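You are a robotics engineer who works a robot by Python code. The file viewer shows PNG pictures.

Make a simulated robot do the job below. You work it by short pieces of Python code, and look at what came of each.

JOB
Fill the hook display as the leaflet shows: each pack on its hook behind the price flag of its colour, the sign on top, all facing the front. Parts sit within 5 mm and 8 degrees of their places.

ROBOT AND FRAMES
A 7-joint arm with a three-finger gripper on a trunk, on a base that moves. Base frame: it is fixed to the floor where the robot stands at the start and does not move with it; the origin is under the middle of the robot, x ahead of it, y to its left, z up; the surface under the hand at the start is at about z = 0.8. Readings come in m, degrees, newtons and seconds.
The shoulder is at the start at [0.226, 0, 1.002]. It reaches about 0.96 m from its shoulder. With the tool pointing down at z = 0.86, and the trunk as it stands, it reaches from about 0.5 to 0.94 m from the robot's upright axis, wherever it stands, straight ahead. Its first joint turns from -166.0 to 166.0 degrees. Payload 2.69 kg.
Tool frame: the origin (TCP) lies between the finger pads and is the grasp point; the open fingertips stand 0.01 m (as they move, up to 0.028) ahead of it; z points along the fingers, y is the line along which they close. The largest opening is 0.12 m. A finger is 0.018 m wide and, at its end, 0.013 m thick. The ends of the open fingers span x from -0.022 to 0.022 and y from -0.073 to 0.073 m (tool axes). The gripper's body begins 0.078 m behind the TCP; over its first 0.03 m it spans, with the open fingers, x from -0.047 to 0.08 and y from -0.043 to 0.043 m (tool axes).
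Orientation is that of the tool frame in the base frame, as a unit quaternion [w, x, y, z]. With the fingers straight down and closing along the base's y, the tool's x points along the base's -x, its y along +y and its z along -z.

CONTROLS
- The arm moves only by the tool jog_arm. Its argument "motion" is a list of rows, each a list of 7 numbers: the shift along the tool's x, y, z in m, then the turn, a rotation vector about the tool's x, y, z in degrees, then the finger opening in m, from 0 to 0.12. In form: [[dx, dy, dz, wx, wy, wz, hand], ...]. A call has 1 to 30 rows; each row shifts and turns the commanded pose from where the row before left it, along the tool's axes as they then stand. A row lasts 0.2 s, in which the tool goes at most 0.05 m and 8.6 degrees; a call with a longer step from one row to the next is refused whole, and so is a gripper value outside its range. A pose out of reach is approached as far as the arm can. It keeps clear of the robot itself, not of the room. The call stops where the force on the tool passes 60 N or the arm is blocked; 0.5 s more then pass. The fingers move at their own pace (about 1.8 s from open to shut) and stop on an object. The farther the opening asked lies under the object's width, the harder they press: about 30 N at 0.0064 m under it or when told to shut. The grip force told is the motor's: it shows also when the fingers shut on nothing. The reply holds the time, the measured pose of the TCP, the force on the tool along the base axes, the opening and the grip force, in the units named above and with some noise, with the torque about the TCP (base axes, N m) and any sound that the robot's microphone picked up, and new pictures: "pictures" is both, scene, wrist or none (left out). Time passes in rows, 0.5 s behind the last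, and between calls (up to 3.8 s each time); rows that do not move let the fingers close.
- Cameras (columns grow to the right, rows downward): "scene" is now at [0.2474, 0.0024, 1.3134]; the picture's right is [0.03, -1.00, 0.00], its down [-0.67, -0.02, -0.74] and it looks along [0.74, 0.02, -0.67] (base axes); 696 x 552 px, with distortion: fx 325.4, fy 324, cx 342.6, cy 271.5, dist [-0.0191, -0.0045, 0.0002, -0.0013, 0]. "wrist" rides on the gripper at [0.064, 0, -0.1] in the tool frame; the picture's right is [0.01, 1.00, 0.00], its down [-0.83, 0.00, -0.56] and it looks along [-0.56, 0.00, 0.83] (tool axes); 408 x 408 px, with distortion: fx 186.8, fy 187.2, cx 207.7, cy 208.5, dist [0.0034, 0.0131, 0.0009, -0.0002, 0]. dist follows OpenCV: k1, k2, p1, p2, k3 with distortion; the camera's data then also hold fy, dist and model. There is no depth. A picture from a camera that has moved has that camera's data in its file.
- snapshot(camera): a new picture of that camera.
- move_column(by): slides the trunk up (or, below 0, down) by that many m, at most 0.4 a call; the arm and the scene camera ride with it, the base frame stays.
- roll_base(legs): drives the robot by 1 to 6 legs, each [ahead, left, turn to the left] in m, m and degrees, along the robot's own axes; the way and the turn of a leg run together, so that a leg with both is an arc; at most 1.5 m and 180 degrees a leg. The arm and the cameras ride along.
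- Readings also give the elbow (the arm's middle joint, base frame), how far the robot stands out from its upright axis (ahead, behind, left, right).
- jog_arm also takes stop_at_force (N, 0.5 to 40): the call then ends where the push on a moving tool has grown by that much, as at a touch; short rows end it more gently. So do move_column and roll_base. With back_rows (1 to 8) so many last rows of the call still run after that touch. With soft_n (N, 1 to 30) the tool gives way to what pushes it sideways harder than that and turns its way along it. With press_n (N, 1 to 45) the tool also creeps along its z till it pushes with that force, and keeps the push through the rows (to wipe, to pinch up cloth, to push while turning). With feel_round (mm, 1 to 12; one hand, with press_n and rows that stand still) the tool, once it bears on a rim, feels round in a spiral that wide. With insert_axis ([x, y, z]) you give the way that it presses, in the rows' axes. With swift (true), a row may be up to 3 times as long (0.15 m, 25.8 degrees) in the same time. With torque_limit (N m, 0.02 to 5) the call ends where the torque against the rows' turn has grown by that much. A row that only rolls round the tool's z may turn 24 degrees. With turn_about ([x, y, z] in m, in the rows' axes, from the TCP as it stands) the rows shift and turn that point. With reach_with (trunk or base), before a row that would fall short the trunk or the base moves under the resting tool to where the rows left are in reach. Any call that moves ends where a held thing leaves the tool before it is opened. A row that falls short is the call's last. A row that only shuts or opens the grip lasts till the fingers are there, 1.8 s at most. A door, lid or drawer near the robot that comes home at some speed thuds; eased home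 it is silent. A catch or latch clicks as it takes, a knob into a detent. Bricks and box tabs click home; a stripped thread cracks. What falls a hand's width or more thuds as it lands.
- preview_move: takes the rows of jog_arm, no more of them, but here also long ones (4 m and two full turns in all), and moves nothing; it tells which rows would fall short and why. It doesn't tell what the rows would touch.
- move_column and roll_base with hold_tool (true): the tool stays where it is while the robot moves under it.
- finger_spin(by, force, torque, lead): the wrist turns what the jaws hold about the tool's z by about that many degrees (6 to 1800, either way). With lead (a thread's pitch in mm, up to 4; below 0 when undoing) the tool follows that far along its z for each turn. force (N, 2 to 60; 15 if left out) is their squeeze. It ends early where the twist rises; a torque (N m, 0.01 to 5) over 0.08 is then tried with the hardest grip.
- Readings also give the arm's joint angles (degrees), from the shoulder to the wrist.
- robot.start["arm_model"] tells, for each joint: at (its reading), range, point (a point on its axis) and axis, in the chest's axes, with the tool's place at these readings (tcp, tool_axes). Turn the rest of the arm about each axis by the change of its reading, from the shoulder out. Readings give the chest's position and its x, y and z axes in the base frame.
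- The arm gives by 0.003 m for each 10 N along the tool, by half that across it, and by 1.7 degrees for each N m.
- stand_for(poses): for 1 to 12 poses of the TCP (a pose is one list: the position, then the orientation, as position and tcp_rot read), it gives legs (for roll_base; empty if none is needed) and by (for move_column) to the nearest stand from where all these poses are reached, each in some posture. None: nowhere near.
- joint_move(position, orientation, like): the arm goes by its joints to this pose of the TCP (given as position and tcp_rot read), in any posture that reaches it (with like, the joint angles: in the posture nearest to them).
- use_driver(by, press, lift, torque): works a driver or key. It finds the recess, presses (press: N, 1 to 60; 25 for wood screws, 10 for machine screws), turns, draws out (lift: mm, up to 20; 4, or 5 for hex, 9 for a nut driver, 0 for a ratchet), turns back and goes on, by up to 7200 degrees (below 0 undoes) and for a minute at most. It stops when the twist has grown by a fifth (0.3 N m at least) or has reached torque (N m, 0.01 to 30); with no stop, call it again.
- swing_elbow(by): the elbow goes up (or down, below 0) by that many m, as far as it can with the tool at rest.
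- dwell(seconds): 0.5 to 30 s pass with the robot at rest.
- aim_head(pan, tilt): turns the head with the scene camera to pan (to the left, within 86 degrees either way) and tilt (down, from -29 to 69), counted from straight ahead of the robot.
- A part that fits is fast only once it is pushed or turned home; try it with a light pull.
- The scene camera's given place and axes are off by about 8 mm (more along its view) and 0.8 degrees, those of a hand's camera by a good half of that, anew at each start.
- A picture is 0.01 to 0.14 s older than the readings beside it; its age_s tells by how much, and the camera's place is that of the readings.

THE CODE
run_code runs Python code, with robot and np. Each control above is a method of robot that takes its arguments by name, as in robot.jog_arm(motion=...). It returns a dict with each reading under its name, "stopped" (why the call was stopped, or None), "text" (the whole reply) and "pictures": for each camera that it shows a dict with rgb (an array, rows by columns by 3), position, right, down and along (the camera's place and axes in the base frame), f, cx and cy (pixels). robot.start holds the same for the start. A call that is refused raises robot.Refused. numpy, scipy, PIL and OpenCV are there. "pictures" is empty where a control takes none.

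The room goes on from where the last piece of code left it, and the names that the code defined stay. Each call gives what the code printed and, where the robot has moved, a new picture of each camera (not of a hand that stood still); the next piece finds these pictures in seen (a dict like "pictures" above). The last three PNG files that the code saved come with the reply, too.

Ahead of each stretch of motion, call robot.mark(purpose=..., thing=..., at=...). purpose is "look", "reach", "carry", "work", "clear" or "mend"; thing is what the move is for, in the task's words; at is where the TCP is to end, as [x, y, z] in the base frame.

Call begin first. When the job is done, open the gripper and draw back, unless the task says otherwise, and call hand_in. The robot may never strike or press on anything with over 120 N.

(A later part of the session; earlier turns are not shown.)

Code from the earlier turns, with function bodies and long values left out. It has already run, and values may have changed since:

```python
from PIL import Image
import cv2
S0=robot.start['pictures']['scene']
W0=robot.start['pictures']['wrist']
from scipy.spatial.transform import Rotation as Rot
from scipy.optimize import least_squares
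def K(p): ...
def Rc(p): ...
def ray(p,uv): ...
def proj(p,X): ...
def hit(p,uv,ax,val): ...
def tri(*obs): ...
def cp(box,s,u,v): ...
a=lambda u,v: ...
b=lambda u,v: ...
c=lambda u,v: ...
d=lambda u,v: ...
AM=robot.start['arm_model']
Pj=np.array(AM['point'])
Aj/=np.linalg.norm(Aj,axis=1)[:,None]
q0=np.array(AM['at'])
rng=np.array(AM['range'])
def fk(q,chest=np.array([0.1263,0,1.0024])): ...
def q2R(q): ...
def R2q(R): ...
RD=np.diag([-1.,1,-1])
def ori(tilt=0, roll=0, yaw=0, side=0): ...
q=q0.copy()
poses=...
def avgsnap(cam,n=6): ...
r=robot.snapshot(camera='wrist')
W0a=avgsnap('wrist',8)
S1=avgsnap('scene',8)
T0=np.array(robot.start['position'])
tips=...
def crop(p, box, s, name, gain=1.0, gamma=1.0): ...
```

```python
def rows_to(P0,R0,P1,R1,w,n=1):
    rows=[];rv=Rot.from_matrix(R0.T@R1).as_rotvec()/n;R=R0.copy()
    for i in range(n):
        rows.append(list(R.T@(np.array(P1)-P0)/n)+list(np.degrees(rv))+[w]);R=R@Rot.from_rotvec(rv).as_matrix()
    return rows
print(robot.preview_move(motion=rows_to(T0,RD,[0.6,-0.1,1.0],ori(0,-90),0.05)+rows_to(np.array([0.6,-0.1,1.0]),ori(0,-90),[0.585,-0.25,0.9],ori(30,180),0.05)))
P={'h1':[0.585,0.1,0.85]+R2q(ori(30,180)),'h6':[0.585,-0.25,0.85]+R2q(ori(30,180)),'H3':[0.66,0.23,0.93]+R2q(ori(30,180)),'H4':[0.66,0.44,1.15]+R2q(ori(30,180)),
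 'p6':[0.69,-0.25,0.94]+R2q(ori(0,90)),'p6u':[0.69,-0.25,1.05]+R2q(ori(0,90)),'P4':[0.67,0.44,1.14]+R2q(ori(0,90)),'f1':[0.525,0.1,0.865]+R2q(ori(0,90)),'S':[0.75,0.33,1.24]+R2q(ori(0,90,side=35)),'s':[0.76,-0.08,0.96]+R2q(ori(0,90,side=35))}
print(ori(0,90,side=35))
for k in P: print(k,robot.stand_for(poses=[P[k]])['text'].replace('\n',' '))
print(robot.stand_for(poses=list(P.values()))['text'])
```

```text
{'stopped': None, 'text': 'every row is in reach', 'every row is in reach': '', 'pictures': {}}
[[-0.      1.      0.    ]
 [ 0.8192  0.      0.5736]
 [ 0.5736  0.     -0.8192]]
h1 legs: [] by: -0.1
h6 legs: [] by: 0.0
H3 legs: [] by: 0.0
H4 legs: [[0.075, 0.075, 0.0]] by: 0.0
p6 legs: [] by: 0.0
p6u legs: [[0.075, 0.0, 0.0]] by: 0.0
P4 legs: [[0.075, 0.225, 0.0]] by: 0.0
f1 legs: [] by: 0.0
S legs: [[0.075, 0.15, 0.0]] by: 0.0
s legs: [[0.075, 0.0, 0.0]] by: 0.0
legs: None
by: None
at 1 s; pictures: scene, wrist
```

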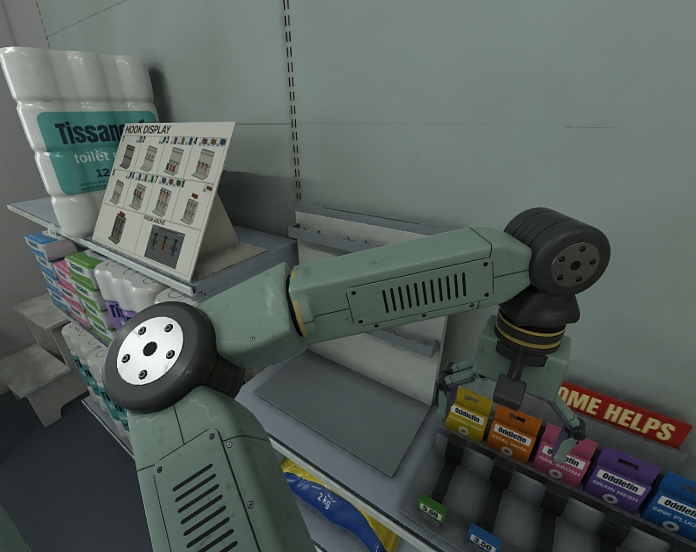

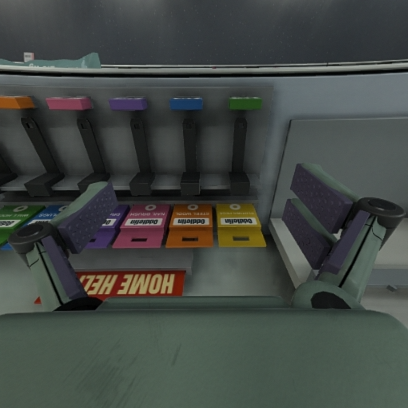

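```python
def ik(P,R,chest,qi,j3=None):
    def f(q):
        p,Rm,_=fk(q,chest)
        e=list((p-P)*1000)+list(np.degrees(Rot.from_matrix(R.T@Rm).as_rotvec())*3)
        e+=list((q-qi)*0.002)
        if j3 is not None: e.append((q[2]-j3))
        return e
    s=least_squares(f,np.array(qi,float),max_nfev=40)
    return s.x,np.linalg.norm(s.fun[:6])
def margin(q): 
    m=np.minimum(q-rng[:,0],rng[:,1]-q); return m.min(),int(m.argmin())+1
P['P4']=[0.67,0.44,1.12]+R2q(ori(0,90)); P['p6u']=[0.69,-0.25,1.01]+R2q(ori(0,90)); P['P6']=[0.60,0.23,1.12]+R2q(ori(0,90));P['F6']=[0.62,0.23,1.14]+R2q(ori(0,90));P['H4']=[0.66,0.44,1.13]+R2q(ori(30,180))
def scan(base,sgn,keys=None,z=1.03):
    ch=np.array([0.1263+base[0],base[1],z])
    for k in keys or P:
        best=None
        for j3 in (20,40,55,70,85):
            q,e=ik(np.array(P[k][:3]),q2R(P[k][3:]),ch,np.array([-60*sgn,105,j3*sgn,100,50*sgn,90,0]),j3*sgn)
            m=margin(q)
            if e<1 and (best is None or m[0]>best[0][0]): best=(m,q,fk(q,ch)[2][3])
        print(k, None if best is None else (round(best[0][0],1),best[0][1],np.round(best[1]),np.round(best[2],2)))
import time;t=time.time()
scan((-0.05,0.12),-1);print(time.time()-t)
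```

```text
h1 (np.float64(3.5), 4, array([  76.,   90.,  -85.,  143., -114.,   82.,   69.]), array([ 0.3 , -0.22,  1.03]))
h6 (np.float64(36.1), 2, array([107.,  88., -85., 110., -92.,  65.,   4.]), array([ 0.11, -0.23,  1.02]))
H3 (np.float64(12.2), 6, array([  43.,   85.,  -70.,  125., -113.,  103.,   74.]), array([ 0.46, -0.1 ,  1.01]))
H4 (np.float64(8.0), 2, array([  8., 116., -70.,  86., -95., 106.,  78.]), array([0.5 , 0.11, 1.2 ]))
p6 (np.float64(15.2), 6, array([ 68., 102., -85.,  63., -81., 100., -94.]), array([ 0.34, -0.19,  1.11]))
p6u (np.float64(10.7), 6, array([ 65., 109., -85.,  56., -77., 104., -97.]), array([ 0.35, -0.17,  1.15]))
P4 (np.float64(3.6), 2, array([ -2., 120., -85.,  54., -67., 111., -28.]), array([0.48, 0.16, 1.21]))
f1 (np.float64(14.8), 4, array([ 72., 107., -85., 132., -74.,  82., -30.]), array([ 0.32, -0.19,  1.14]))
S (np.float64(6.3), 6, array([ 11., 115., -55.,  37., -70., 109., -44.]), array([0.49, 0.09, 1.2 ]))
s (np.float64(14.3), 6, array([ 55.,  99., -85.,  49., -51., 101., -88.]), array([ 0.41, -0.15,  1.09]))
P6 (np.float64(-0.9), 2, array([ 44., 125., -70.,  93., -53., 104., -29.]), array([ 0.41, -0.06,  1.25]))
F6 (np.float64(-0.1), 2, array([ 40., 124., -70.,  86., -55., 109., -31.]), array([ 0.42, -0.04,  1.24]))
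0.6568558216094971
at 1 s; pictures: none, as the robot has not moved
```

```python
def mkP(side=15,roll=90):
    o=R2q(ori(0,roll,side=side)); h=R2q(ori(22,180))
    return {'h1':[0.58,0.1,0.85]+h,'h3':[0.58,-0.04,0.85]+h,'h6':[0.58,-0.25,0.85]+h,'H3':[0.66,0.23,0.93]+h,'H4':[0.66,0.44,1.14]+h,'H6':[0.66,0.23,1.14]+h,
 'p2':[0.69,0.03,0.94]+o,'p6':[0.69,-0.25,0.94]+o,'p6u':[0.69,-0.25,1.01]+o,'P1':[0.67,0.43,0.95]+o,'P4':[0.67,0.43,1.12]+o,'P6':[0.60,0.22,1.12]+o,'f1':[0.525,0.1,0.865]+o,'F4':[0.62,0.43,1.14]+o,'F6':[0.62,0.22,1.14]+o,'S':[0.75,0.33,1.24]+R2q(ori(0,roll,side=35)),'s':[0.76,-0.08,0.96]+R2q(ori(0,roll,side=35))}
P=mkP()
for bse in [(0,0),(0,0.08),(-0.03,0.1)]:
    print(bse);scan(bse,1)
```

```text
(0, 0)
h1 (np.float64(2.4), 4, array([-85.,  60.,  70., 145., 112., 110., -44.]), array([0.29, 0.32, 0.86]))
h3 (np.float64(-0.2), 4, array([-66., 102.,  85., 147., 101.,  80., -84.]), array([0.4 , 0.31, 1.11]))
h6 (np.float64(16.7), 6, array([ -22.,   93.,   85.,  130.,  105.,   98., -107.]), array([0.57, 0.1 , 1.05]))
H3 (np.float64(25.9), 6, array([-91.,  88.,  70., 118.,  93.,  89., -27.]), array([0.26, 0.36, 1.03]))
H4 (np.float64(10.4), 2, array([-87., 114.,  70.,  64.,  70.,  96.,  14.]), array([0.28, 0.32, 1.19]))
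H6 (np.float64(15.2), 2, array([-85., 109.,  55.,  97.,  73., 100., -22.]), array([0.28, 0.33, 1.17]))
p2 (np.float64(12.5), 2, array([ -53.,  112.,   85.,  107.,   77.,  101., -144.]), array([0.46, 0.24, 1.16]))
p6 (np.float64(4.6), 6, array([ -11.,  104.,   85.,   86.,   80.,  110., -166.]), array([0.57, 0.03, 1.12]))
p6u (np.float64(2.4), 6, array([  -9.,  113.,   85.,   80.,   73.,  113., -162.]), array([0.56, 0.02, 1.17]))
P1 (np.float64(17.9), 6, array([-81., 105.,  85.,  80.,  91.,  97., -89.]), array([0.31, 0.34, 1.12]))
P4 (np.float64(3.1), 2, array([-74., 121.,  85.,  60.,  80., 106., -77.]), array([0.34, 0.29, 1.22]))
P6 (np.float64(-32.9), 2, array([-99., 157.,  85., 100.,  38.,  83., -92.]), array([0.24, 0.14, 1.36]))
f1 (np.float64(6.1), 4, array([ -81.,  112.,   85.,  141.,   80.,   89., -150.]), array([0.31, 0.32, 1.17]))
F4 (np.float64(0.5), 6, array([-81., 116.,  70.,  68.,  88., 114., -78.]), array([0.31, 0.31, 1.2 ]))
F6 (np.float64(-4.8), 2, array([ -83.,  129.,   70.,   94.,   63.,  108., -109.]), array([0.29, 0.27, 1.26]))
S (np.float64(-16.0), 6, array([-39., 109.,  40.,  47., 162., 131., -61.]), array([0.5 , 0.19, 1.17]))
s (np.float64(-11.9), 6, array([ -20.,  102.,   85.,   82.,   98.,  127., -146.]), array([0.57, 0.09, 1.11]))
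(0, 0.08)
h1 (np.float64(-0.5), 4, array([-79., 102.,  85., 148., 100.,  75., -72.]), array([0.33, 0.42, 1.11]))
h3 (np.float64(-9.4), 6, array([-40.,  61.,  70., 143., 120., 124., -82.]), array([0.49, 0.26, 0.87]))
h6 (np.float64(14.0), 6, array([  -8.,   92.,   85.,  119.,  107.,  101., -108.]), array([0.59, 0.1 , 1.04]))
H3 (np.float64(21.9), 4, array([-84.,  90.,  70., 125.,  93.,  90., -40.]), array([0.29, 0.44, 1.04]))
H4 (np.float64(10.8), 6, array([-85., 105.,  55.,  80.,  80., 104.,  -2.]), array([0.28, 0.42, 1.14]))
H6 (np.float64(10.9), 2, array([-82., 113.,  55., 104.,  69.,  97., -33.]), array([0.3 , 0.4 , 1.19]))
p2 (np.float64(12.0), 6, array([ -42.,  110.,   85.,  105.,   76.,  103., -153.]), array([0.5 , 0.28, 1.16]))
p6 (np.float64(2.1), 6, array([   3.,  102.,   85.,   73.,   83.,  113., -166.]), array([0.58, 0.03, 1.11]))
p6u (np.float64(-1.4), 6, array([   5.,  109.,   85.,   66.,   78.,  116., -162.]), array([0.56, 0.02, 1.15]))
P1 (np.float64(16.5), 2, array([ -81.,  107.,   85.,   92.,   87.,   97., -101.]), array([0.31, 0.41, 1.14]))
P4 (np.float64(-0.6), 6, array([-74., 114.,  70.,  74.,  87., 116., -91.]), array([0.35, 0.38, 1.19]))
P6 (np.float64(-11.5), 6, array([ -69.,  110.,   55.,  104.,   71.,  126., -133.]), array([0.37, 0.38, 1.17]))
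f1 (np.float64(6.2), 4, array([ -66.,  112.,   85.,  141.,   76.,   90., -164.]), array([0.4 , 0.37, 1.17]))
F4 (np.float64(2.0), 6, array([-84., 120.,  70.,  81.,  78., 113., -91.]), array([0.29, 0.38, 1.22]))
F6 (np.float64(-13.9), 6, array([ -65.,  111.,   55.,   98.,   73.,  129., -130.]), array([0.39, 0.37, 1.18]))
S (np.float64(-24.9), 6, array([-34., 107.,  40.,  55., 162., 140., -67.]), array([0.52, 0.25, 1.16]))
s (np.float64(-14.0), 6, array([  -8.,  100.,   85.,   73.,   99.,  129., -148.]), array([0.58, 0.09, 1.1 ]))
(-0.03, 0.1)
h1 (np.float64(4.4), 4, array([-72.,  98.,  85., 143., 102.,  79., -73.]), array([0.34, 0.43, 1.09]))
h3 (np.float64(9.9), 4, array([-44.,  96.,  85., 137., 105.,  91., -94.]), array([0.48, 0.32, 1.07]))
h6 (np.float64(15.1), 6, array([  -6.,   91.,   85.,  112.,  108.,  100., -104.]), array([0.56, 0.1 , 1.04]))
H3 (np.float64(23.3), 6, array([-78.,  89.,  70., 121.,  96.,  92., -42.]), array([0.3 , 0.45, 1.03]))
H4 (np.float64(10.4), 6, array([-80., 104.,  55.,  78.,  83., 105.,  -5.]), array([0.28, 0.43, 1.14]))
H6 (np.float64(13.5), 2, array([-74., 110.,  55., 100.,  74., 100., -36.]), array([0.32, 0.41, 1.17]))
p2 (np.float64(9.2), 6, array([ -36.,  107.,   85.,   97.,   79.,  106., -151.]), array([0.49, 0.27, 1.14]))
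p6 (np.float64(1.2), 6, array([   9.,  101.,   85.,   61.,   88.,  114., -159.]), array([0.54, 0.01, 1.1 ]))
p6u (np.float64(-3.0), 6, array([  12.,  108.,   85.,   53.,   85.,  118., -155.]), array([ 0.52, -0.  ,  1.14]))
P1 (np.float64(16.3), 6, array([ -76.,  106.,   85.,   89.,   88.,   99., -103.]), array([0.32, 0.43, 1.13]))
P4 (np.float64(-0.3), 2, array([-71., 124.,  85.,  70.,  74., 106., -91.]), array([0.33, 0.37, 1.24]))
P6 (np.float64(-15.3), 6, array([ -61.,  108.,   55.,  100.,   75.,  130., -135.]), array([0.39, 0.38, 1.16]))
f1 (np.float64(6.2), 7, array([ -59.,  106.,   85.,  135.,   79.,   97., -166.]), array([0.4 , 0.38, 1.13]))
F4 (np.float64(-0.1), 6, array([-78., 118.,  70.,  78.,  81., 115., -94.]), array([0.3 , 0.4 , 1.21]))
F6 (np.float64(-4.1), 2, array([ -69.,  128.,   70.,   93.,   62.,  112., -123.]), array([0.33, 0.34, 1.26]))
S (np.float64(-12.7), 6, array([-36., 121.,  70.,  45., 123., 128., -82.]), array([0.46, 0.25, 1.22]))
s (np.float64(-13.2), 6, array([  -2.,  100.,   85.,   61.,  106.,  128., -141.]), array([0.55, 0.07, 1.09]))
at 1 s; pictures: none, as the robot has not moved
```

```python
from scipy.spatial.transform import Slerp
cur={'P':T0.copy(),'R':RD.copy(),'w':0.12,'q':q0.copy(),'chest':np.array([0.1263,0,1.0024])}
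V={'S0':S0,'S1':S1,'W0':W0a}
for k in V: V[k]['P']=T0.copy();V[k]['R']=RD.copy();V[k]['w']=0.1202
def upd(r,show=True):
    cur['P']=np.array(r['position'],float);cur['R']=q2R(r['tcp_rot']);cur['q']=np.array(r['joint angles'],float);cur['chest']=np.array(r['chest position'],float);cur['gw']=r['gripper_width'];cur['r']=r
    if show:
        skip=('stands out','chest axes','head pan','robot x','trunk travel')
        print(' | '.join(l for l in r['text'].split('\n') if not l.startswith(skip)))
        if r['stopped']: print('STOPPED',r['stopped'])
    return r
def plan(wps,v=0.04,wv=7.5,blend=0.03):
    # wps: list of (P,R,w); smooth path with rounded corners and eased ends
    Ps=[cur['P']];Rs=[cur['R']];ws=[cur['w']]
    for p,R,w in wps:
        Ps.append(np.array(p,float));Rs.append(Rs[-1] if R is None else R);ws.append(ws[-1] if w is None else w)
    Ps=np.array(Ps)
    dur=[max(np.linalg.norm(Ps[i+1]-Ps[i])/v,np.degrees(Rot.from_matrix(Rs[i].T@Rs[i+1]).magnitude())/wv,1e-3) for i in range(len(wps))]
    T=np.r_[0,np.cumsum(dur)];sl=Slerp(T,Rot.from_matrix(np.array(Rs)))
    lin=lambda t:np.array([np.interp(t,T,Ps[:,k]) for k in range(3)])
    def pos(t):
        for i in range(1,len(T)-1):
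            h=min(blend/v,dur[i-1]/2,dur[i]/2)
            if abs(t-T[i])<h:
                s=(t-T[i]+h)/(2*h);return (1-s)**2*lin(T[i]-h)+2*s*(1-s)*Ps[i]+s*s*lin(T[i]+h)
        return lin(t)
    n=max(1,int(np.ceil(T[-1]+1.0))) if T[-1]>0.5 else 1
    wt=np.ones(n)
    if n>=3: wt[0]=wt[-1]=0.5
    ts=np.minimum(np.cumsum(wt)/wt.sum()*T[-1],T[-1])
    rows=[];p0=Ps[0];R0=Rs[0]
    for t in ts:
        p=pos(t);R=sl(t).as_matrix();seg=min(np.searchsorted(T,t-1e-9),len(T)-1)
        rows.append([float(x) for x in list(R0.T@(p-p0))+list(np.degrees(Rot.from_matrix(R0.T@R).as_rotvec()))+[ws[max(seg,1)]]]);p0=p;R0=R
    return rows
def go(wps,v=0.04,wv=7.5,blend=0.03,check=True,**kw):
    rows=plan(wps,v,wv,blend)
    assert len(rows)<=30,len(rows)
    if check:
        pv=robot.preview_move(motion=rows)['text']
        if 'every row is in reach' not in pv: raise RuntimeError(pv)
    r=upd(robot.jog_arm(motion=rows,**kw));cur['w']=rows[-1][6]
    Rl=[w[1] for w in wps if w[1] is not None]
    print('  err mm',np.round((cur['P']-np.array(wps[-1][0]))*1000,1), np.round(np.degrees(Rot.from_matrix(cur['R']@Rl[-1].T).as_rotvec()),2) if Rl else '')
    return r
def keep(n,cams='SW',k=5):
    for ch in cams:
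        p=avgsnap('scene' if ch=='S' else 'wrist',k);p['P']=cur['P'].copy();p['R']=cur['R'].copy();p['w']=cur.get('gw');V[ch+str(n)]=p
robot.mark(purpose="reach", thing="the first hook", at=[0.575,-0.25,0.86])
upd(robot.aim_head(pan=0,tilt=40),False)
go([([0.585,-0.09,0.985],ori(8,-90),0.045)])
keep(2)
crop(V['S2'],(0,0,696,552),2,'a.png',1.6);crop(V['W2'],(0,0,408,408),3,'b.png',1.8,0.8)
print((V['W2']['position']-cur['P'])@cur['R'])
```

```text
t: 6.1 | position: [0.5857, -0.0882, 0.9841] | tcp_rot: [0.05, -0.705, 0.706, -0.051] | wrist_force: [-0.4, -0.2, -1.0] | moment: [-0.04, -0.02, 0.0] | gripper_width: 0.0441 | finger_force: 0.0 | joint angles: [-54.9, 112.5, 64.1, 124.0, 64.8, 95.0, 14.4] | elbow: [0.4381, 0.2474, 1.1534] | joints allow a turn about the tool's z of: [160.0, -190.0] | chest position: [0.1263, -0.0003, 1.0026]
  err mm [ 0.7  1.8 -0.9] [-0.08 -0.19 -0.09]
[ 0.0659 -0.     -0.0998]
at 6 s; pictures: scene, wrist, a.png, b.png
```

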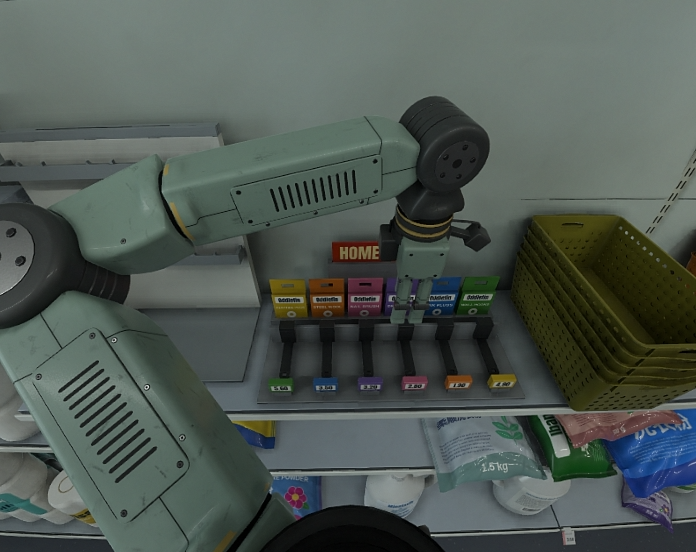

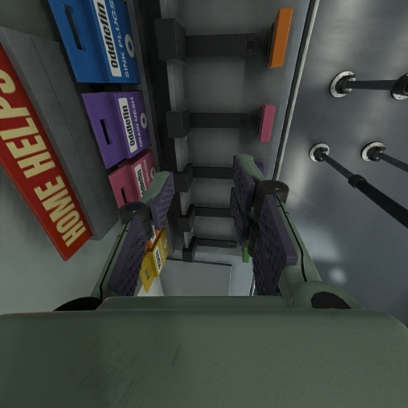

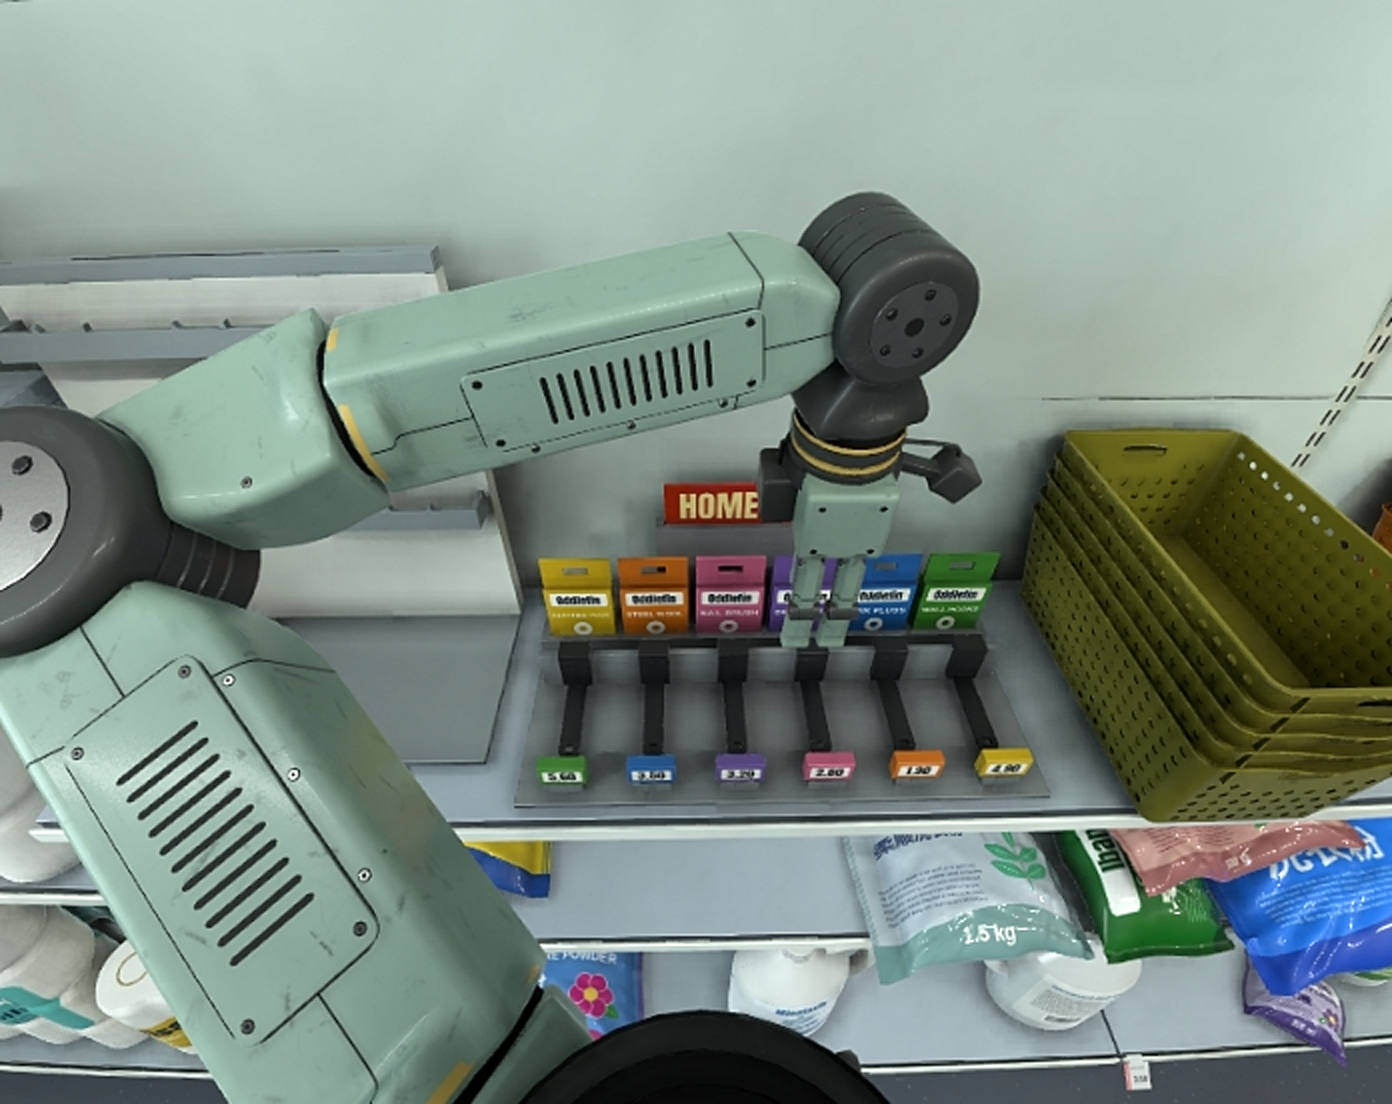

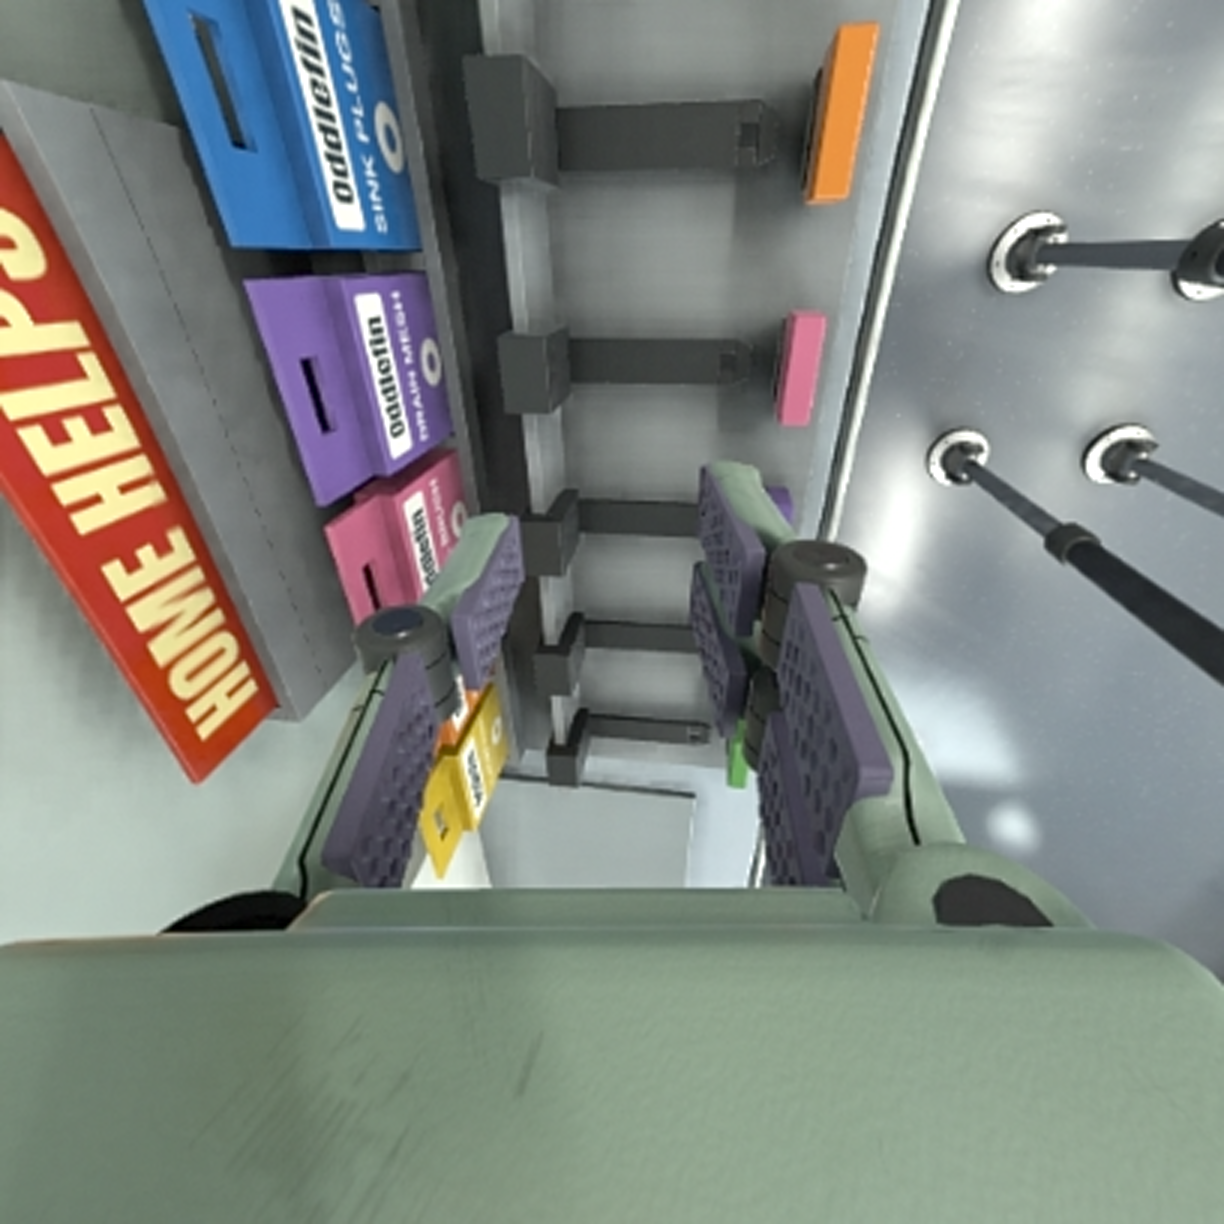

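```python
print([robot.snapshot(camera='wrist')['pictures']['wrist']['position'] for i in range(3)])
go([([0.555,-0.248,0.925],ori(22,180),0.045)])
keep(3)
crop(V['S3'],(0,0,696,552),2,'a.png',1.6);crop(V['W3'],(0,0,408,408),3,'b.png',1.8,0.8)
for k in ('W0','W2','W3'): print((V[k]['position']-V[k]['P'])@V[k]['R'], (V[k]['R'].T@Rc(V[k])).ravel())
```

```text
[array([ 0.5714, -0.1539,  1.083 ]), array([ 0.5714, -0.1539,  1.083 ]), array([ 0.5714, -0.1539,  1.083 ])]
t: 9.3 | position: [0.5549, -0.248, 0.9246] | tcp_rot: [0.001, 0.982, 0.004, 0.187] | wrist_force: [0.4, 0.2, 0.6] | moment: [0.0, 0.03, -0.04] | gripper_width: 0.0441 | finger_force: 0.1 | joint angles: [-24.0, 110.1, 74.2, 128.8, 85.4, 95.4, -106.9] | elbow: [0.5441, 0.1029, 1.1367] | joints allow a turn about the tool's z of: [280.0, -60.0] | chest position: [0.1262, -0.0003, 1.0021]
  err mm [-0.1  0.  -0.4] [-0.2   0.44  0.43]
[ 0.0658  0.0008 -0.0985] [ 0.005  -0.83   -0.5577  1.      0.0042  0.0028  0.     -0.5577  0.8301]
[ 0.0659 -0.     -0.0998] [ 0.0077 -0.8303 -0.5572  1.      0.0055  0.0055 -0.0015 -0.5573  0.8303]
[ 0.0641  0.0005 -0.0998] [ 0.0024 -0.8315 -0.5556  1.      0.0015  0.0021 -0.0009 -0.5556  0.8315]
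at 9 s; pictures: scene, wrist, a.png, b.png
```

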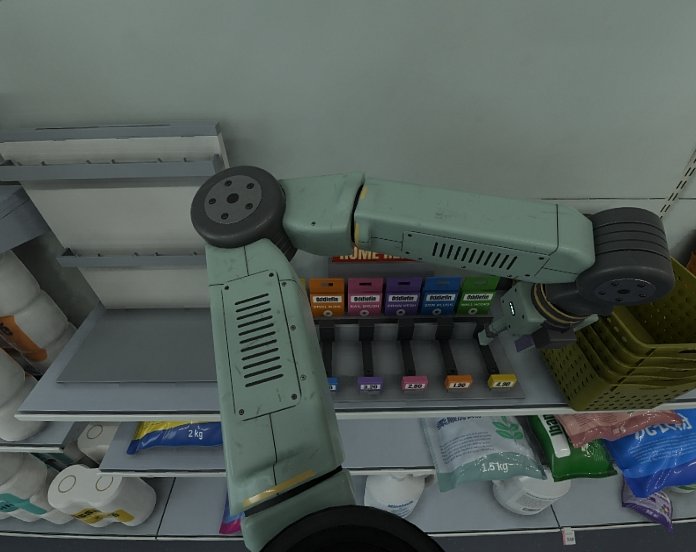

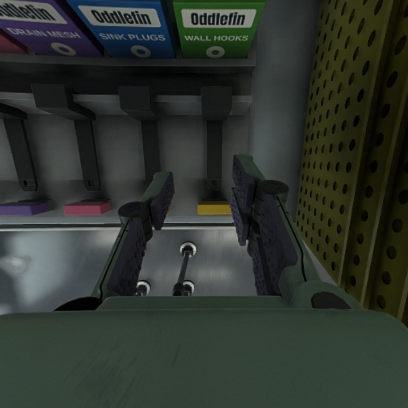

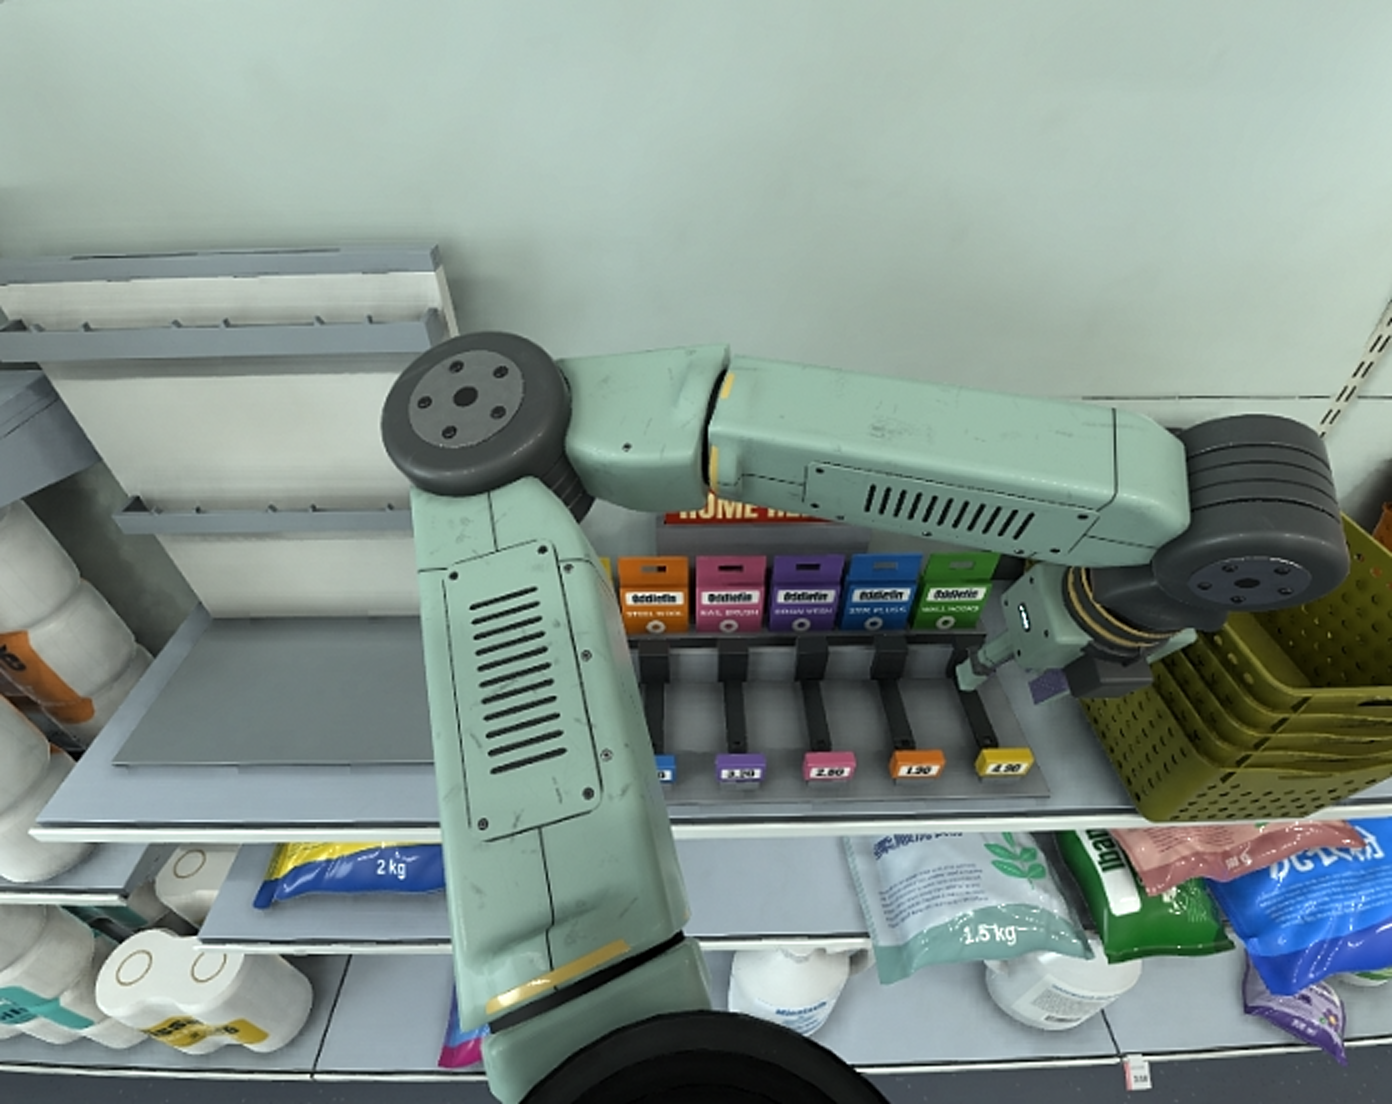

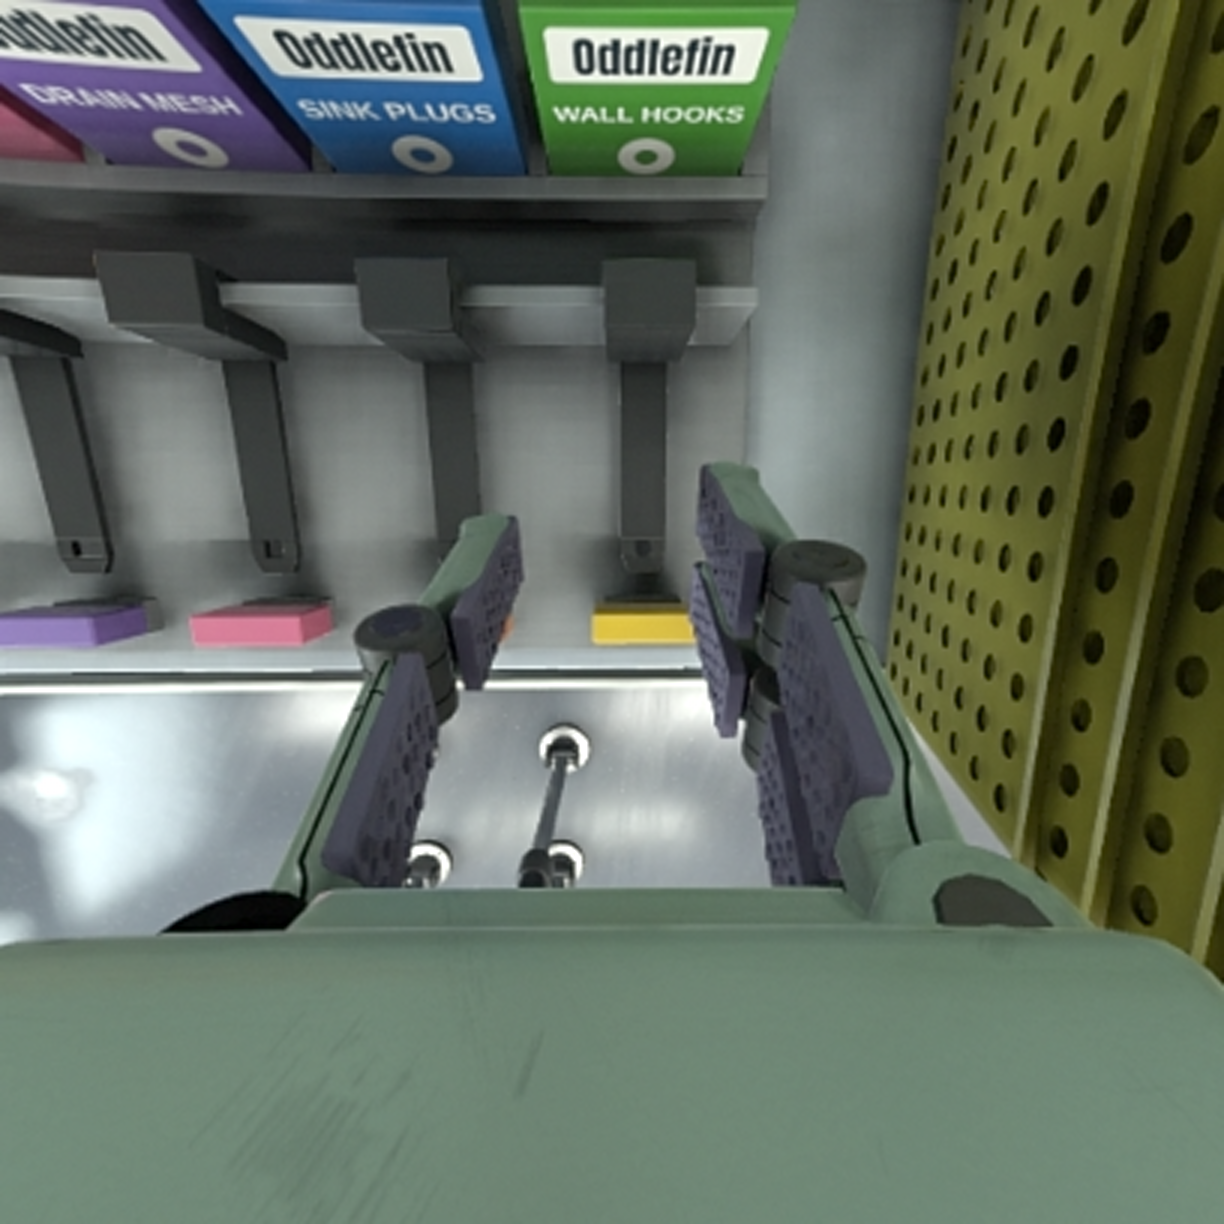

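```python
OBS={}
def add(view,box,s,**pts):
    for k,uv in pts.items(): OBS.setdefault(k,{})[view]=np.array(cp(box,s,*uv))
add('W0',(0,0),3,h1o=(722,376),h2o=(566,376),h3o=(410,376),yTL=(799,740),yTR=(656,740),oTL=(640,741),oTR=(497,742),kTR=(337,743),plFR=(873,358),plBR=(810,655),trFL=(820,260),sBL=(556,812),yring=(703,622),oring=(577,622),kring=(452,623),h1BL=(749,584),h2BR=(542,586),fgBL=(787,328),fbBR=(510,329))
add('W0',(0,80),9,h5o=(264,410),h4o=(755,415),h5FR=(217,938),h5FL=(397,936),h5BL=(450,1043),h5BR=(270,1046),fkFR=(410,172),fkFL=(718,175),fkBL=(745,270),fkBR=(443,264),foFL=(132,160),foBL=(187,259),h5rR=(423,836),h5rL=(525,833),h4FR=(697,937),h5tR=(192,345),h5tL=(275,342),h4tR=(697,352),h4tL=(775,350),h5bR=(395,842),h5bL=(570,838))
add('W2',(0,0),3,h5BR=(464,57),h5FR=(524,56),h5FL=(533,178),h5BL=(477,181),h4BR=(499,334),h4FR=(547,335),h4FL=(553,413),h4BL=(505,414),h5o=(749,137),h4o=(728,363),h1o=(692,733),foBR=(840,25),foFR=(879,23),foFL=(847,199),foBL=(812,202),fkBR=(794,312),fkFR=(826,312),fkFL=(809,425),fkBL=(781,425),bTL=(231,247),vTR=(244,281),vTL=(318,507),kTR=(324,528),yTL=(441,876),sTL=(194,783),sBL=(277,707),plFR=(695,795),bring=(388,137),vring=(431,362),h5rR=(557,108),h5rL=(559,172),h1BL=(551,785))
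add('W3',(0,0),3,h6BL=(602,261),h6BR=(696,260),h6FR=(695,331),h6FL=(605,332),h5BL=(355,258),h5BR=(447,258),h5FR=(453,331),h5FL=(362,330),h4BL=(96,251),h4BR=(193,254),h4FR=(205,326),h4FL=(110,322),h6o=(642,549),h4o=(273,549),h3o=(82,549),fkBL=(191,616),fkBR=(301,614),fkFR=(302,645),fkFL=(193,645),fyBL=(592,612),gring=(646,157),bring=(422,154),vring=(191,148),h5rL=(424,362),h5rR=(470,362),h4tL=(262,574),h4tR=(292,573),h5bL=(410,361),h5bR=(482,360))
add('S0',(240,200),4,trFL=(97,749),yTL=(148,264),yTR=(289,264),oTL=(305,264),oTR=(445,264),kTR=(602,264),vTL=(620,264),vTR=(759,264),bTL=(777,265),fgBL=(141,656),fbBR=(413,656),fkBL=(671,657),fkBR=(767,657),foBL=(849,658),foBR=(945,658),fyBL=(1026,659),h1o=(203,640),h2o=(370,640),h3o=(536,640),h4o=(701,641),h5o=(869,643),h6o=(1036,644),h1BL=(186,432),h2BR=(403,432),sBL=(398,198),yring=(233,403),oring=(378,404),kring=(523,404),vring=(669,405),bring=(814,405),gring=(960,406))
add('S0',(0,80),4,plFR=(999,1143),plBR=(1066,858),plFL=(273,1133),bdTL=(18,180),ruFL=(14,278),rlBR=(990,678))
add('S1',(0,0),2,plFR=(783,953),plBR=(866,808),plFL=(509,782),trFL=(801,1026),bdTL=(592,423),ruFL=(577,455),rlBR=(864,716),yring=(927,861),oring=(1014,901),kring=(1112,947),vring=(1221,996),bring=(1343,1051),oTR=(1085,840),vTL=(1207,889),vTR=(1321,931),bTL=(1337,938))
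add('S2',(0,0),2,plFR=(487,762),plBR=(521,617),trFL=(514,806),yring=(583,628),oring=(656,627),kring=(728,626),bring=(873,623),gring=(946,622),sTL=(665,485),sBL=(664,524),rlBR=(480,529))
add('S3',(0,0),2,plFL=(112,765))
CAL={'W':np.zeros(6),'S':np.zeros(6)}
def cam(v,cal=None):
    p=V[v] if isinstance(v,str) else v
    dl=(cal or CAL)['W' if p['rgb'].shape[0]==408 else 'S']
    R=Rc(p);q=dict(p);q['position']=p['position']+R@dl[:3]/1000;R2=R@Rot.from_rotvec(np.radians(dl[3:])).as_matrix()
    q['right'],q['down'],q['along']=R2.T;return q
def mount():
    ks=[k for k in V if k[0]=='W']
    t=np.mean([(V[k]['position']-V[k]['P'])@V[k]['R'] for k in ks]+[np.array([0.064,0,-0.1])]*6,0)
    R=Rot.from_matrix([V[k]['R'].T@Rc(V[k]) for k in ks]).mean().as_matrix();return t,R
MT,MR=mount()
def toolpose(v):
    p=V[v] if isinstance(v,str) else v
    R=Rc(p)@MR.T;return p['position']-R@MT,R
names=[k for k in OBS if len(OBS[k])>=2]
X0=np.array([tri(*[(V[v],uv) for v,uv in OBS[k].items()])[0] for k in names])
def res(x):
    cal={'W':x[:6],'S':x[6:12]};X=x[12:].reshape(-1,3);e=[]
    for v in V:
        idx=[i for i,k in enumerate(names) if v in OBS[k]]
        if idx: e.append(((proj(cam(v,cal),X[idx])-np.array([OBS[names[i]][v] for i in idx]))/0.4).ravel())
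    e+=[x[:3]/3,x[3:6]/0.5,x[6:9]/8,x[9:12]/0.8]
    return np.concatenate(e)
s=least_squares(res,np.r_[np.zeros(12),X0.ravel()],loss='soft_l1',x_scale='jac')
CAL={'W':s.x[:6],'S':s.x[6:12]};print(CAL,np.sqrt(np.mean(s.fun**2)))
print(np.sqrt(np.diag(np.linalg.inv(s.jac.T@s.jac)))[:12])
XP=dict(zip(names,s.x[12:].reshape(-1,3)))
for k in sorted(names): print(k,XP[k],{v:np.round(proj(cam(v),XP[k])[0]-uv,1).tolist() for v,uv in OBS[k].items()})
P_,R_=toolpose('W0');print((proj(cam('W0'),P_+tips@R_.T)+.5)*3)
```

```text
{'W': array([ 3.4009,  2.5198, -2.1272,  0.1343,  0.3227,  0.3217]), 'S': array([ -1.8473,   4.6707, -12.8423,  -0.2004,  -0.22  ,   0.6067])} 0.9322412214159602
[0.5429 0.8177 1.0207 0.145  0.1019 0.0839 1.3765 1.4165 1.0682 0.1239 0.1243 0.0504]
bTL [ 0.6979 -0.1529  0.9161] {'W2': [0.1, -0.1], 'S0': [-0.3, -0.5], 'S1': [-0.0, 0.0]}
bdTL [0.6968 0.4958 1.1785] {'S0': [-0.0, 0.0], 'S1': [0.0, -0.0]}
bring [ 0.689  -0.1866  0.8275] {'W2': [0.5, -0.1], 'W3': [-0.0, -0.2], 'S0': [0.2, 0.1], 'S1': [-0.1, -0.4], 'S2': [0.2, 0.3]}
fbBR [0.5342 0.0147 0.8381] {'W0': [0.1, -0.0], 'S0': [0.1, -0.1]}
fgBL [0.5337 0.1304 0.8359] {'W0': [-0.2, -0.0], 'S0': [-0.4, -0.1]}
fkBL [ 0.5353 -0.0937  0.8371] {'W0': [0.1, -0.2], 'W2': [-0.7, -0.3], 'W3': [-0.3, 0.1], 'S0': [0.3, 0.2]}
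fkBR [ 0.536  -0.1342  0.8372] {'W0': [0.1, 0.4], 'W2': [0.1, 0.4], 'W3': [0.2, 0.2], 'S0': [0.5, 0.0]}
fkFL [ 0.5242 -0.0933  0.8372] {'W0': [-0.2, -0.1], 'W2': [-1.0, 0.4], 'W3': [0.2, 0.1]}
fkFR [ 0.5246 -0.1333  0.8371] {'W0': [-0.4, -0.3], 'W2': [-0.3, 1.4], 'W3': [0.3, -0.2]}
foBL [ 0.5359 -0.1673  0.8371] {'W0': [-0.0, -0.0], 'W2': [-0.0, -0.1], 'S0': [-0.3, 0.0]}
foBR [ 0.5361 -0.2079  0.8374] {'W2': [-0.0, 0.0], 'S0': [0.0, 0.0]}
foFL [ 0.5246 -0.1679  0.8366] {'W0': [-0.1, -0.2], 'W2': [-0.2, 0.0]}
fyBL [ 0.5369 -0.2421  0.8361] {'W3': [0.1, 0.1], 'S0': [-0.2, -0.1]}
gring [ 0.6886 -0.2606  0.8287] {'W3': [0.0, 0.0], 'S0': [0.2, -0.2], 'S2': [-0.2, 0.2]}
h1BL [0.6438 0.1249 0.8555] {'W0': [-0.1, -1.2], 'W2': [-0.2, -0.0], 'S0': [-0.1, -0.6]}
h1o [0.5566 0.1093 0.813 ] {'W0': [0.1, 0.2], 'W2': [0.6, -0.2], 'S0': [0.0, -0.1]}
h2BR [0.6498 0.0207 0.8497] {'W0': [0.4, -0.3], 'S0': [0.7, -0.4]}
h2o [0.5561 0.0348 0.8152] {'W0': [-0.0, 0.0], 'S0': [-0.1, 0.0]}
h3o [ 0.5575 -0.0391  0.8141] {'W0': [0.1, 0.7], 'W3': [-0.0, 0.3], 'S0': [0.1, 0.2]}
h4BL [ 0.648  -0.0974  0.8529] {'W2': [0.1, -0.0], 'W3': [0.0, -0.1]}
h4BR [ 0.6466 -0.1272  0.8568] {'W2': [-0.7, 0.0], 'W3': [-0.0, 0.3]}
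h4FL [ 0.6283 -0.099   0.8552] {'W2': [-0.9, 0.0], 'W3': [-0.0, 0.3]}
h4FR [ 0.6282 -0.1264  0.8552] {'W0': [-0.2, -0.0], 'W2': [-0.4, 0.6], 'W3': [0.2, 0.1]}
h4o [ 0.5581 -0.113   0.8144] {'W0': [0.1, 0.1], 'W2': [-0.1, 0.1], 'W3': [0.0, 0.2], 'S0': [0.5, -0.0]}
h4tL [ 0.5486 -0.107   0.8138] {'W0': [-0.1, -0.2], 'W3': [-0.0, -0.3]}
h4tR [ 0.549  -0.119   0.8137] {'W0': [-0.1, -0.2], 'W3': [-0.0, -0.3]}
h5BL [ 0.6476 -0.1728  0.8554] {'W0': [0.4, 0.0], 'W2': [0.3, -1.0], 'W3': [-0.3, -0.1]}
h5BR [ 0.6474 -0.2004  0.8566] {'W0': [0.2, -0.1], 'W2': [-0.2, -0.2], 'W3': [-0.2, 0.2]}
h5FL [ 0.6285 -0.1729  0.8548] {'W0': [0.1, 0.1], 'W2': [0.6, -0.1], 'W3': [-0.0, -0.3]}
h5FR [ 0.6288 -0.2006  0.8546] {'W0': [-0.1, -0.1], 'W2': [0.4, 0.1], 'W3': [0.1, -0.5]}
h5bL [ 0.6292 -0.1726  0.8133] {'W0': [0.0, 0.0], 'W3': [0.0, 0.0]}
h5bR [ 0.629  -0.2005  0.8166] {'W0': [0.0, 0.2], 'W3': [0.0, 0.1]}
h5o [ 0.5586 -0.187   0.8141] {'W0': [0.2, -0.1], 'W2': [0.1, 0.0], 'S0': [0.2, -0.3]}
h5rL [ 0.6285 -0.1783  0.8154] {'W0': [0.3, 0.6], 'W2': [0.5, -0.4], 'W3': [-0.2, 0.0]}
h5rR [ 0.6284 -0.1957  0.8159] {'W0': [0.2, 0.3], 'W2': [0.1, -0.2], 'W3': [-0.1, 0.1]}
h6o [ 0.559  -0.2614  0.8127] {'W3': [-0.1, -0.0], 'S0': [0.1, 0.0]}
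kTR [ 0.6978 -0.0709  0.9149] {'W0': [-0.0, 1.0], 'W2': [0.4, -0.2], 'S0': [-0.3, -0.1]}
kring [ 0.6876 -0.0381  0.8275] {'W0': [-0.2, 0.0], 'S0': [0.1, 0.2], 'S1': [-0.3, -0.4], 'S2': [0.2, 0.1]}
oTL [0.6981 0.0693 0.9126] {'W0': [-0.1, 0.2], 'S0': [-0.2, 0.3]}
oTR [0.6978 0.0025 0.9134] {'W0': [-0.1, 0.2], 'S0': [0.0, 0.3], 'S1': [-0.1, 0.0]}
oring [0.685  0.0358 0.8302] {'W0': [0.2, -0.1], 'S0': [0.1, -0.1], 'S1': [0.2, -0.0], 'S2': [-0.1, 0.0]}
plBR [0.7296 0.1867 0.8024] {'W0': [-0.1, -0.1], 'S0': [0.9, -0.5], 'S1': [-2.1, 2.3], 'S2': [-0.3, -0.8]}
plFL [0.5376 0.5055 0.8192] {'S0': [-0.1, -0.2], 'S1': [-0.4, 1.9], 'S3': [0.1, -0.3]}
plFR [0.5507 0.1842 0.8015] {'W0': [0.1, 0.3], 'W2': [-0.0, 0.2], 'S0': [-0.0, -0.1], 'S1': [0.7, 1.1], 'S2': [-0.8, 0.2]}
rlBR [0.6746 0.1823 0.9703] {'S0': [0.2, 0.3], 'S1': [-0.0, 0.1], 'S2': [-0.2, -0.5]}
ruFL [0.672  0.4951 1.1524] {'S0': [-0.1, 0.2], 'S1': [0.2, -0.3]}
sBL [0.7553 0.0264 0.9086] {'W0': [0.2, 0.6], 'W2': [0.5, -0.2], 'S0': [0.1, -0.1], 'S2': [0.1, -0.1]}
sTL [0.7566 0.024  0.9568] {'W2': [0.1, -0.1], 'S2': [0.0, -0.3]}
trFL [0.5104 0.1502 0.7995] {'W0': [-0.3, -0.1], 'S0': [-0.0, 0.0], 'S1': [-0.7, -1.1], 'S2': [0.6, 0.1]}
vTL [ 0.6984 -0.0783  0.9141] {'W2': [0.2, -0.2], 'S0': [-0.9, 0.1], 'S1': [0.3, -0.4]}
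vTR [ 0.6992 -0.1449  0.9142] {'W2': [-0.2, 0.1], 'S0': [-0.3, -0.0], 'S1': [0.1, 0.8]}
vring [ 0.6885 -0.1123  0.8268] {'W2': [0.1, -0.2], 'W3': [-0.1, -0.2], 'S0': [-0.1, 0.2], 'S1': [-0.1, 0.2]}
yTL [0.6962 0.1436 0.9134] {'W0': [-0.2, -0.2], 'W2': [-0.9, 0.4], 'S0': [-0.1, 0.4]}
yTR [0.6935 0.0764 0.9166] {'W0': [-0.2, 0.2], 'S0': [-0.3, 0.3]}
yring [0.6878 0.1102 0.8264] {'W0': [0.6, -0.0], 'S0': [0.3, 0.1], 'S1': [0.2, -0.2], 'S2': [0.1, 0.2]}
[[888.7768 492.0099]
 [867.6889 568.6225]
 [859.3774 598.9299]
 [842.6163 660.1933]
 [330.7173 548.8482]
 [352.5257 617.7352]]
at 9 s; pictures: none, as the robot has not moved
```

```python
def toolcam(v):
    c_=cam(v);P_,R_=toolpose(v if (isinstance(v,str) and v[0]=='W') else 'W'+v[1:]);q=dict(c_)
    q['position']=(c_['position']-P_)@R_
    for k in ('right','down','along'): q[k]=c_[k]@R_
    return q
tc=toolcam('W2');print(tc['position'])
for uv,x in [((702,468),.022),((697,565),-.004),((516,517),.009),((524,575),-.009),((893,491),.022),((846,657),-.022),((331,545),.009),((355,613),-.009)]: print(hit(tc,cp((0,0),3,*uv),0,x))
ts=toolcam('S2')
for uv,y in [((980,482),.012),((955,503),.012),((930,480),.012),((955,443),-.012),((760,522),.02),((760,455),.02),((783,645),.03),((843,645),.03)]: print('cam',hit(ts,cp((0,0),2,*uv),1,y))
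for v,uv in [('S3',(112,765)),('S1',(509,782)),('S3',(215,617)),('S2',(521,617)),('S2',(487,762))]: print(v,hit(cam(v),cp((0,0),2,*uv),2,0.8015))
crop(V['S3'],(0,110,250,280),6,'a.png',1.7)
crop(V['S2'],(170,225,280,320),10,'b.png',1.7)
crop(V['W2'],(140,0,300,150),8,'c.png',2.5,0.8)
```

```text
[ 0.0635  0.0035 -0.103 ]
[0.022  0.0229 0.0254]
[-0.004   0.0239  0.027 ]
[ 0.009  -0.0219  0.0276]
[-0.009  -0.0221  0.0309]
[0.022  0.0611 0.0103]
[-0.022   0.0614  0.0111]
[ 0.009  -0.0605  0.0117]
[-0.009  -0.06    0.0119]
cam [ 0.0851  0.012  -0.1145]
cam [ 0.0752  0.012  -0.0967]
cam [ 0.0541  0.012  -0.1165]
cam [ 0.0735 -0.012  -0.1251]
cam [-0.0467  0.02   -0.0899]
cam [-0.0508  0.02   -0.1446]
cam [-0.0208  0.03    0.0356]
cam [0.0248 0.03   0.0367]
S3 [0.5476 0.5231 0.8015]
S1 [0.5525 0.5244 0.8015]
S3 [0.7311 0.528  0.8015]
S2 [0.7281 0.1859 0.8015]
S2 [0.5511 0.1829 0.8015]
at 9 s; pictures: a.png, b.png, c.png
```

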